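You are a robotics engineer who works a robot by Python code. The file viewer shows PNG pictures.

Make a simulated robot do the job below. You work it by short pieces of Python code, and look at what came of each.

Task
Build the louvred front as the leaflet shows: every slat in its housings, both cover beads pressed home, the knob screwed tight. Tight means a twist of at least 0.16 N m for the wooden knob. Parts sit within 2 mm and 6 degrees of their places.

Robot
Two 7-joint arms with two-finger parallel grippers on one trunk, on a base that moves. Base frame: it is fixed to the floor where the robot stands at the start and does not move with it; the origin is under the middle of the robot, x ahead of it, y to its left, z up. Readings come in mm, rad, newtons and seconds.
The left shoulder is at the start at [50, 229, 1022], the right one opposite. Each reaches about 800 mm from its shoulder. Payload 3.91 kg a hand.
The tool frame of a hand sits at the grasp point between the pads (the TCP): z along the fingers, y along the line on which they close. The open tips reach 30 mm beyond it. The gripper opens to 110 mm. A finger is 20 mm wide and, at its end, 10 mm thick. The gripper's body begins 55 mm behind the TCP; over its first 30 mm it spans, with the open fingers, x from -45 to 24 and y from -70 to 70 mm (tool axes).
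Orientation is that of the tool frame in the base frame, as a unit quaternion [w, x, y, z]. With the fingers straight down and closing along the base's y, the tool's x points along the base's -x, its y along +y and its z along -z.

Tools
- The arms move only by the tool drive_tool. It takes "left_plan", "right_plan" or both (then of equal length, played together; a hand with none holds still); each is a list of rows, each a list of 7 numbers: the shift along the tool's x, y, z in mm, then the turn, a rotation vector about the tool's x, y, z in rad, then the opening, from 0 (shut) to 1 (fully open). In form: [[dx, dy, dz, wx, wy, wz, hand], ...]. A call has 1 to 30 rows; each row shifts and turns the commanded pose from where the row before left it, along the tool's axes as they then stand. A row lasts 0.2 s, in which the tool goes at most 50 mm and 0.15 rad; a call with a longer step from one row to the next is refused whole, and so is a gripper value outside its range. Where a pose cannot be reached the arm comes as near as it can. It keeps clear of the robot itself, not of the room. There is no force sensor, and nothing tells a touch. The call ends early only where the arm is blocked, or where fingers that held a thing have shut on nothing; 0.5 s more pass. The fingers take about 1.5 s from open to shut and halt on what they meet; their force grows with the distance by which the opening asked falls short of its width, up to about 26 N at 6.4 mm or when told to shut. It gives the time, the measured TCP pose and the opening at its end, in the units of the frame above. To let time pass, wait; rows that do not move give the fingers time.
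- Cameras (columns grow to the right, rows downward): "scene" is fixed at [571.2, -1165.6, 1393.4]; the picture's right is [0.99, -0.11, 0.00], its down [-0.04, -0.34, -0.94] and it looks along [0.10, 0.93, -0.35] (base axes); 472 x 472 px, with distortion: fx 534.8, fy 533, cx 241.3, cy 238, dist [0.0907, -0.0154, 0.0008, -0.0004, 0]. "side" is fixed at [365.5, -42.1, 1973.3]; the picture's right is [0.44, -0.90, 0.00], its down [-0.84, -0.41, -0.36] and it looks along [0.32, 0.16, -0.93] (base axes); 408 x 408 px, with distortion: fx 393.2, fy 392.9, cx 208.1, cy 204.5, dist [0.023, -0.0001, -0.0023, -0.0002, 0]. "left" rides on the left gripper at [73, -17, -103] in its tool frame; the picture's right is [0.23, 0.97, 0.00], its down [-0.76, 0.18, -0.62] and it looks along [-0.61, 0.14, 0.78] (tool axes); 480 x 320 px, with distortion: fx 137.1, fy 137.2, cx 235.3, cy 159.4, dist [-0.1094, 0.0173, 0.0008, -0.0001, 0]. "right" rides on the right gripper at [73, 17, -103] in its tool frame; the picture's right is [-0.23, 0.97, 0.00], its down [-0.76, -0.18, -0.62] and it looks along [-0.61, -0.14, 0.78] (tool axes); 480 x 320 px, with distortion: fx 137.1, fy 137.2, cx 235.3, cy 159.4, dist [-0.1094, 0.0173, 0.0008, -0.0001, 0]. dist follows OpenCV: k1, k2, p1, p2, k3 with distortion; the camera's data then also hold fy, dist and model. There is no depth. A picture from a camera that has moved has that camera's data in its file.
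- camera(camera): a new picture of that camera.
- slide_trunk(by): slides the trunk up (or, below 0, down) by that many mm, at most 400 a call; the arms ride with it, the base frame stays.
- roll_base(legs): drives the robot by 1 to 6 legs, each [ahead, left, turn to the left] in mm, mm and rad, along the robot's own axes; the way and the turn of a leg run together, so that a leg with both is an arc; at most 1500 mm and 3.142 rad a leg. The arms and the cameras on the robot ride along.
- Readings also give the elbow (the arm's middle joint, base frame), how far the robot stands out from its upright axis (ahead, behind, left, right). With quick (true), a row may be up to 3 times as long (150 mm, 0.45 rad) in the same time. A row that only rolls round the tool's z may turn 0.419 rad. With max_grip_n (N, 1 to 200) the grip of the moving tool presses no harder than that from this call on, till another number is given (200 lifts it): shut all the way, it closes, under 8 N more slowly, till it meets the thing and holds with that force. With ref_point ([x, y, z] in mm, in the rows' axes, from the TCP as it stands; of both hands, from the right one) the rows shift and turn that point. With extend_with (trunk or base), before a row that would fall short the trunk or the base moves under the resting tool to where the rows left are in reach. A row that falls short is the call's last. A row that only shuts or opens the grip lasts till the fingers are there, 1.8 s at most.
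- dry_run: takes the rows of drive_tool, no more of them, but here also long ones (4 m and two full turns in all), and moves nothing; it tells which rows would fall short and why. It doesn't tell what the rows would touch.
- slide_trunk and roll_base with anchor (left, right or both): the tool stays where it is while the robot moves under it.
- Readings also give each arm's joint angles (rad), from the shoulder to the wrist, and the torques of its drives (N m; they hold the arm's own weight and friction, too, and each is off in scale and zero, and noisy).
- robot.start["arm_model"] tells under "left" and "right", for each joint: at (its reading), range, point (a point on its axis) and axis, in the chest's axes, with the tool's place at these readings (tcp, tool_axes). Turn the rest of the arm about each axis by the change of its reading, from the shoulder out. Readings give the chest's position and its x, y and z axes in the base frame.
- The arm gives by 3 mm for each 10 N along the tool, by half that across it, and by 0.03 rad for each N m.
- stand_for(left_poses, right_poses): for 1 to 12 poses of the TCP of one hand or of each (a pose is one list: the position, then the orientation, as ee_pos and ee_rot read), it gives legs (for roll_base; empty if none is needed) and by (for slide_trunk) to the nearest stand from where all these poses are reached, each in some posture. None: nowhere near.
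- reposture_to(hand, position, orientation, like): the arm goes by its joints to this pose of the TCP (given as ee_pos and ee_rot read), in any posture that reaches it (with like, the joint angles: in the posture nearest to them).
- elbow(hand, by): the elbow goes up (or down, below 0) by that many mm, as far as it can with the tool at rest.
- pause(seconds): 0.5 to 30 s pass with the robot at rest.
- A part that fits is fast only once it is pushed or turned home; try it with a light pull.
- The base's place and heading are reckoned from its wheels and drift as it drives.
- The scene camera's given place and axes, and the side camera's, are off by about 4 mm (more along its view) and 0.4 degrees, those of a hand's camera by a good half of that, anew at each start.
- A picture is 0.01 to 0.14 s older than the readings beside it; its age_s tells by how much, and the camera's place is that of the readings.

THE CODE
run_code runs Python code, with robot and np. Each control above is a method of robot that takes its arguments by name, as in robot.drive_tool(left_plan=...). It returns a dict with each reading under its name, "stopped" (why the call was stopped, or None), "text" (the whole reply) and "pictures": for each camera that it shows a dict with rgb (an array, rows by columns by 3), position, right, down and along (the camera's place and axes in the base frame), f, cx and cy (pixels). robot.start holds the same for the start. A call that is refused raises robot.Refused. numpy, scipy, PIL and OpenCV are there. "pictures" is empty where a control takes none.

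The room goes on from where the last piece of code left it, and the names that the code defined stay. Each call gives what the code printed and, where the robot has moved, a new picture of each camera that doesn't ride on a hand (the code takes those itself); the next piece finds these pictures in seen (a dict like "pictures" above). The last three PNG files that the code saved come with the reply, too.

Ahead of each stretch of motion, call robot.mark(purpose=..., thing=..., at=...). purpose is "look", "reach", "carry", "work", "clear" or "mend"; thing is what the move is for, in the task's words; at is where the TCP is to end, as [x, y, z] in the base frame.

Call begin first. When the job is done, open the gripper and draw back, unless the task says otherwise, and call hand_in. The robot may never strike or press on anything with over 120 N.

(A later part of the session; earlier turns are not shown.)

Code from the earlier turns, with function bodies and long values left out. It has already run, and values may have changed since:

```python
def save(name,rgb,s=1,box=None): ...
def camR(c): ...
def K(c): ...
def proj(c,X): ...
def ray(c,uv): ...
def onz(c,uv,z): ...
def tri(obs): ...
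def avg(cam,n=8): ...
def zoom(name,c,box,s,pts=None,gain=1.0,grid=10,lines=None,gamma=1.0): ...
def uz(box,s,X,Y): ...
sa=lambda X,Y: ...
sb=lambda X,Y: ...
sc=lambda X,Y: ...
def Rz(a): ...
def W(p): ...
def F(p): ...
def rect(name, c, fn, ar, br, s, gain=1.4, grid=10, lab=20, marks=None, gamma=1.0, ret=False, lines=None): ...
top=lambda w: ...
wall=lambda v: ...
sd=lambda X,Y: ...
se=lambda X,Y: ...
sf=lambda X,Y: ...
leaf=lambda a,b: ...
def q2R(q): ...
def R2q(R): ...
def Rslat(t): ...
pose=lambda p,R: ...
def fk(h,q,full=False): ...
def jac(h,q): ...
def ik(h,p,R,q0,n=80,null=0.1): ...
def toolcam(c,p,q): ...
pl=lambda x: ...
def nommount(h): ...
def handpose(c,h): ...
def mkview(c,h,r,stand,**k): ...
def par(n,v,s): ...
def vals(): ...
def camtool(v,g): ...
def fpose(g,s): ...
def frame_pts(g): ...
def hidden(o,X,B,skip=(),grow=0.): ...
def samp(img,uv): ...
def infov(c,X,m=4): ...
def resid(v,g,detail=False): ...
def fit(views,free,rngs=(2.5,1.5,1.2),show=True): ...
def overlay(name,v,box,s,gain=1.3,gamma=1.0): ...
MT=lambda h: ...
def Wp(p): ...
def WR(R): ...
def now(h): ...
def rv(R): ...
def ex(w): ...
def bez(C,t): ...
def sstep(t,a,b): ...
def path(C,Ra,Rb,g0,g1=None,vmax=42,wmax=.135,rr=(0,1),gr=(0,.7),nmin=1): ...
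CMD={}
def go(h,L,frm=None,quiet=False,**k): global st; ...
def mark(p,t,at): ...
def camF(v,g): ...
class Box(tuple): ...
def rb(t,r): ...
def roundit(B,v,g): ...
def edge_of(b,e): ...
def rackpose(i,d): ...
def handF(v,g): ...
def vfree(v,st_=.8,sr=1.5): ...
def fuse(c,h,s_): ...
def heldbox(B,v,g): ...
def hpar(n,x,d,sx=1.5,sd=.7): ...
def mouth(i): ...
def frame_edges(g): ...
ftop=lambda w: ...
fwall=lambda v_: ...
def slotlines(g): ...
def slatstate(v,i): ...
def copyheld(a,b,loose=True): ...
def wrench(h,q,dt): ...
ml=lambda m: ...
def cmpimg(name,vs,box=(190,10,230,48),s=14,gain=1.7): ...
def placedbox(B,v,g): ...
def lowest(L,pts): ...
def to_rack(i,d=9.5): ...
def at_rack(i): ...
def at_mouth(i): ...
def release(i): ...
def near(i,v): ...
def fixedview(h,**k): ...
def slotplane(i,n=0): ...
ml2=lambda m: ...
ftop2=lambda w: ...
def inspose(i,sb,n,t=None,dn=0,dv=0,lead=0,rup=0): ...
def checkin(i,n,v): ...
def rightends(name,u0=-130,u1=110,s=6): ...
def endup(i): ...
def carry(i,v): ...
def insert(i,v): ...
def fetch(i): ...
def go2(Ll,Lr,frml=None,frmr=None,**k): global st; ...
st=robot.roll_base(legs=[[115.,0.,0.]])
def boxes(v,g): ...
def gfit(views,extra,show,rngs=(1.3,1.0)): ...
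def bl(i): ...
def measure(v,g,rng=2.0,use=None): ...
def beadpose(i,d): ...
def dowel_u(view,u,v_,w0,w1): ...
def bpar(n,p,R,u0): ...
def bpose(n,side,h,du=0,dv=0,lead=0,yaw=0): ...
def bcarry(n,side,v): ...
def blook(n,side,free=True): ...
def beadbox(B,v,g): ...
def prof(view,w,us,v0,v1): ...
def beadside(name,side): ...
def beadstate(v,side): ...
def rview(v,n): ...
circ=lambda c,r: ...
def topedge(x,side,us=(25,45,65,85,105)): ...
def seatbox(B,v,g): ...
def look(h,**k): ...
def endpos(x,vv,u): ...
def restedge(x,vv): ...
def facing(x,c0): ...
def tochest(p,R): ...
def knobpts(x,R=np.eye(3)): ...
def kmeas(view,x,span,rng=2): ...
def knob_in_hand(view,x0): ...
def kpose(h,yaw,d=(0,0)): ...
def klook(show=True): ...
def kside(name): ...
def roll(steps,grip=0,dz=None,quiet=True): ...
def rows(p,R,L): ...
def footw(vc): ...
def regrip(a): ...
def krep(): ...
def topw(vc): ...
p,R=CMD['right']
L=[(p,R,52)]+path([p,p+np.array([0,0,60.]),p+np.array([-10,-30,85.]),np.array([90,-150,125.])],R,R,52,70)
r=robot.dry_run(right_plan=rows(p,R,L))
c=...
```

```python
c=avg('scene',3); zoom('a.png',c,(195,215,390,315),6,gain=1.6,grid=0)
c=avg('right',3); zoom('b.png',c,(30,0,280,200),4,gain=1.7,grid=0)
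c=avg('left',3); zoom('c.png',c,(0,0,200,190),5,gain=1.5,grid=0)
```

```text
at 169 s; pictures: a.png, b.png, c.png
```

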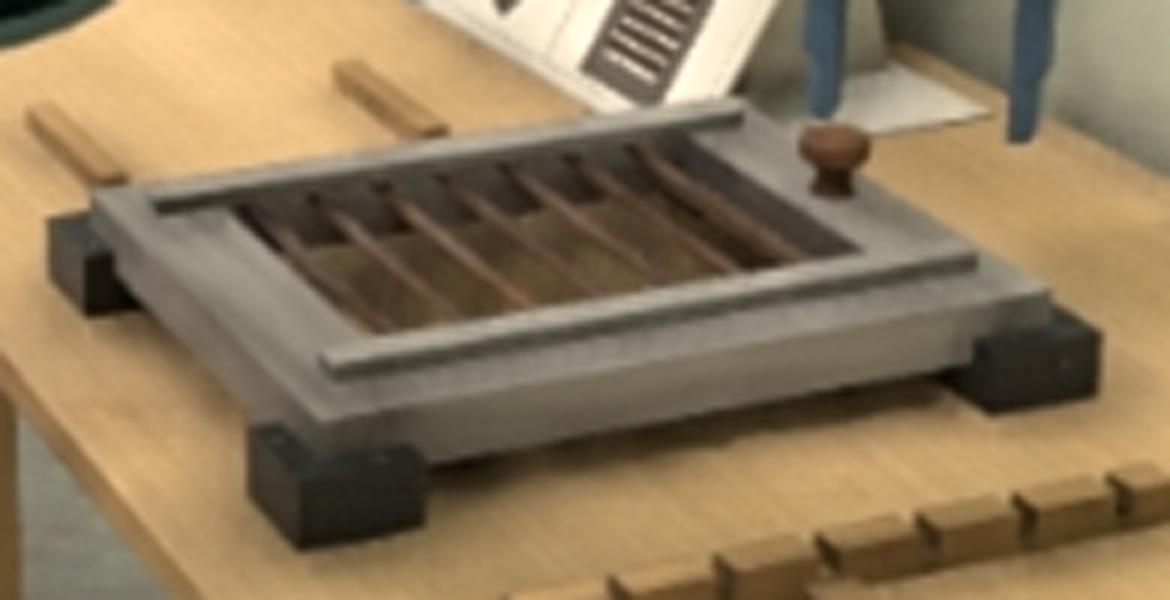

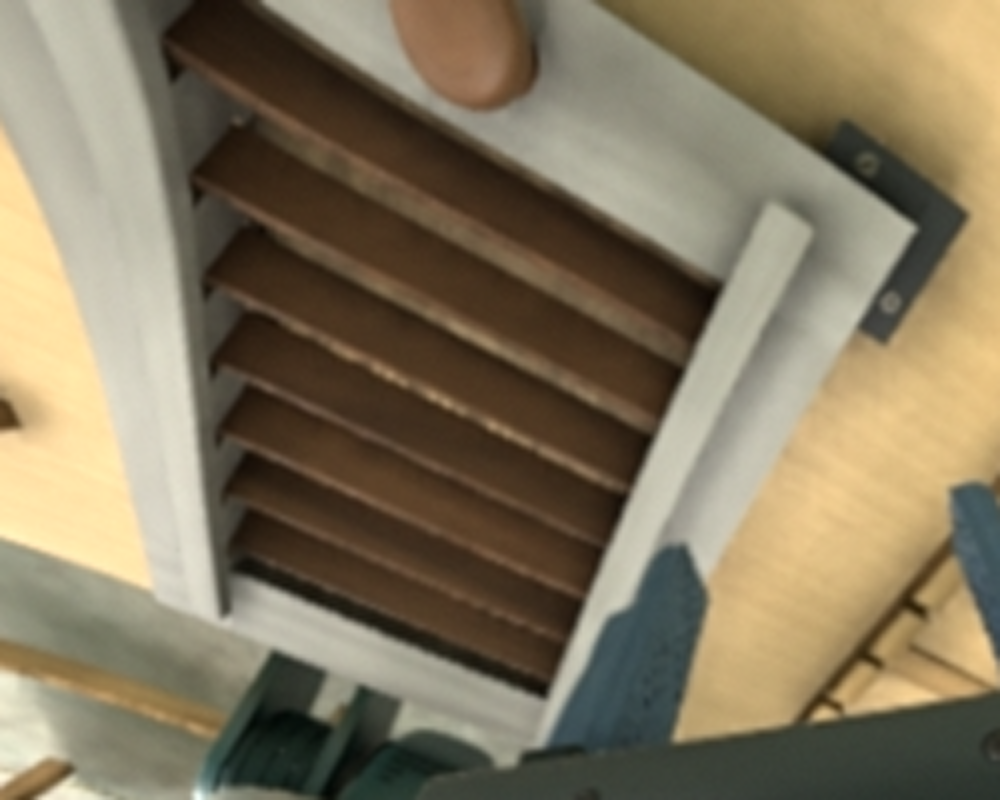

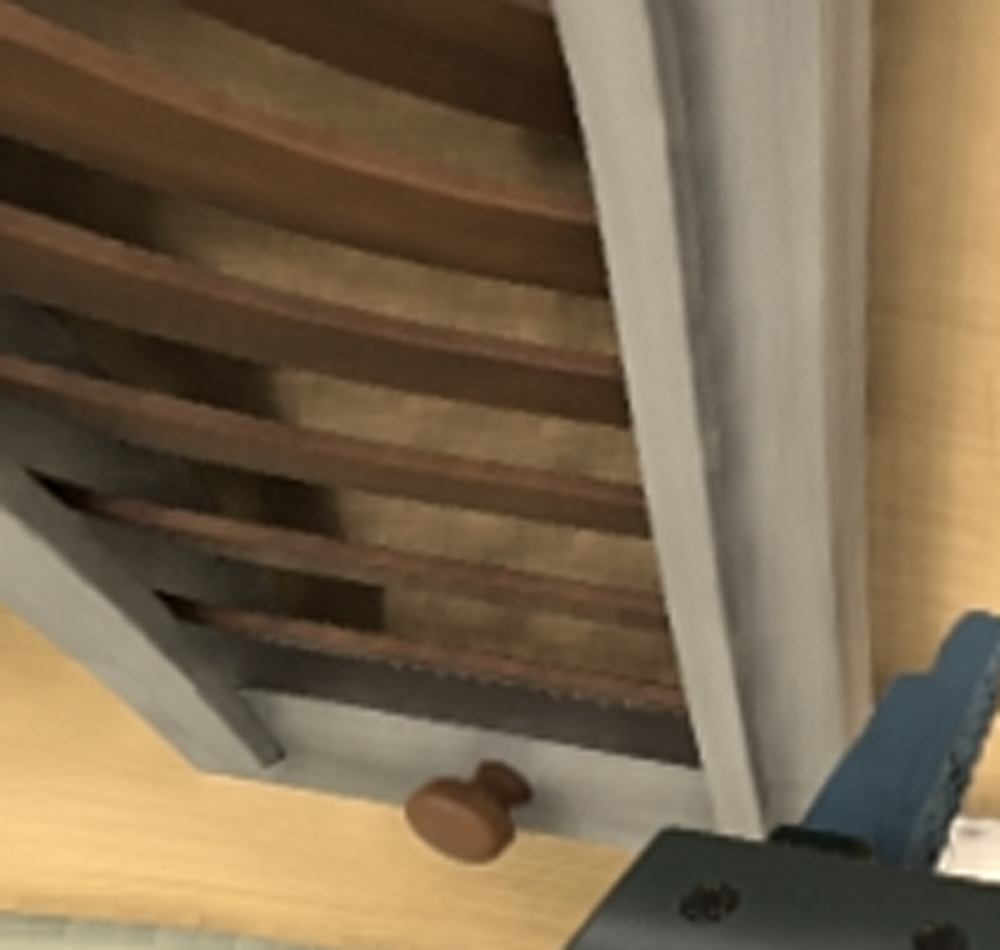

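Request:
hand_in()

```text
Handed in.
```

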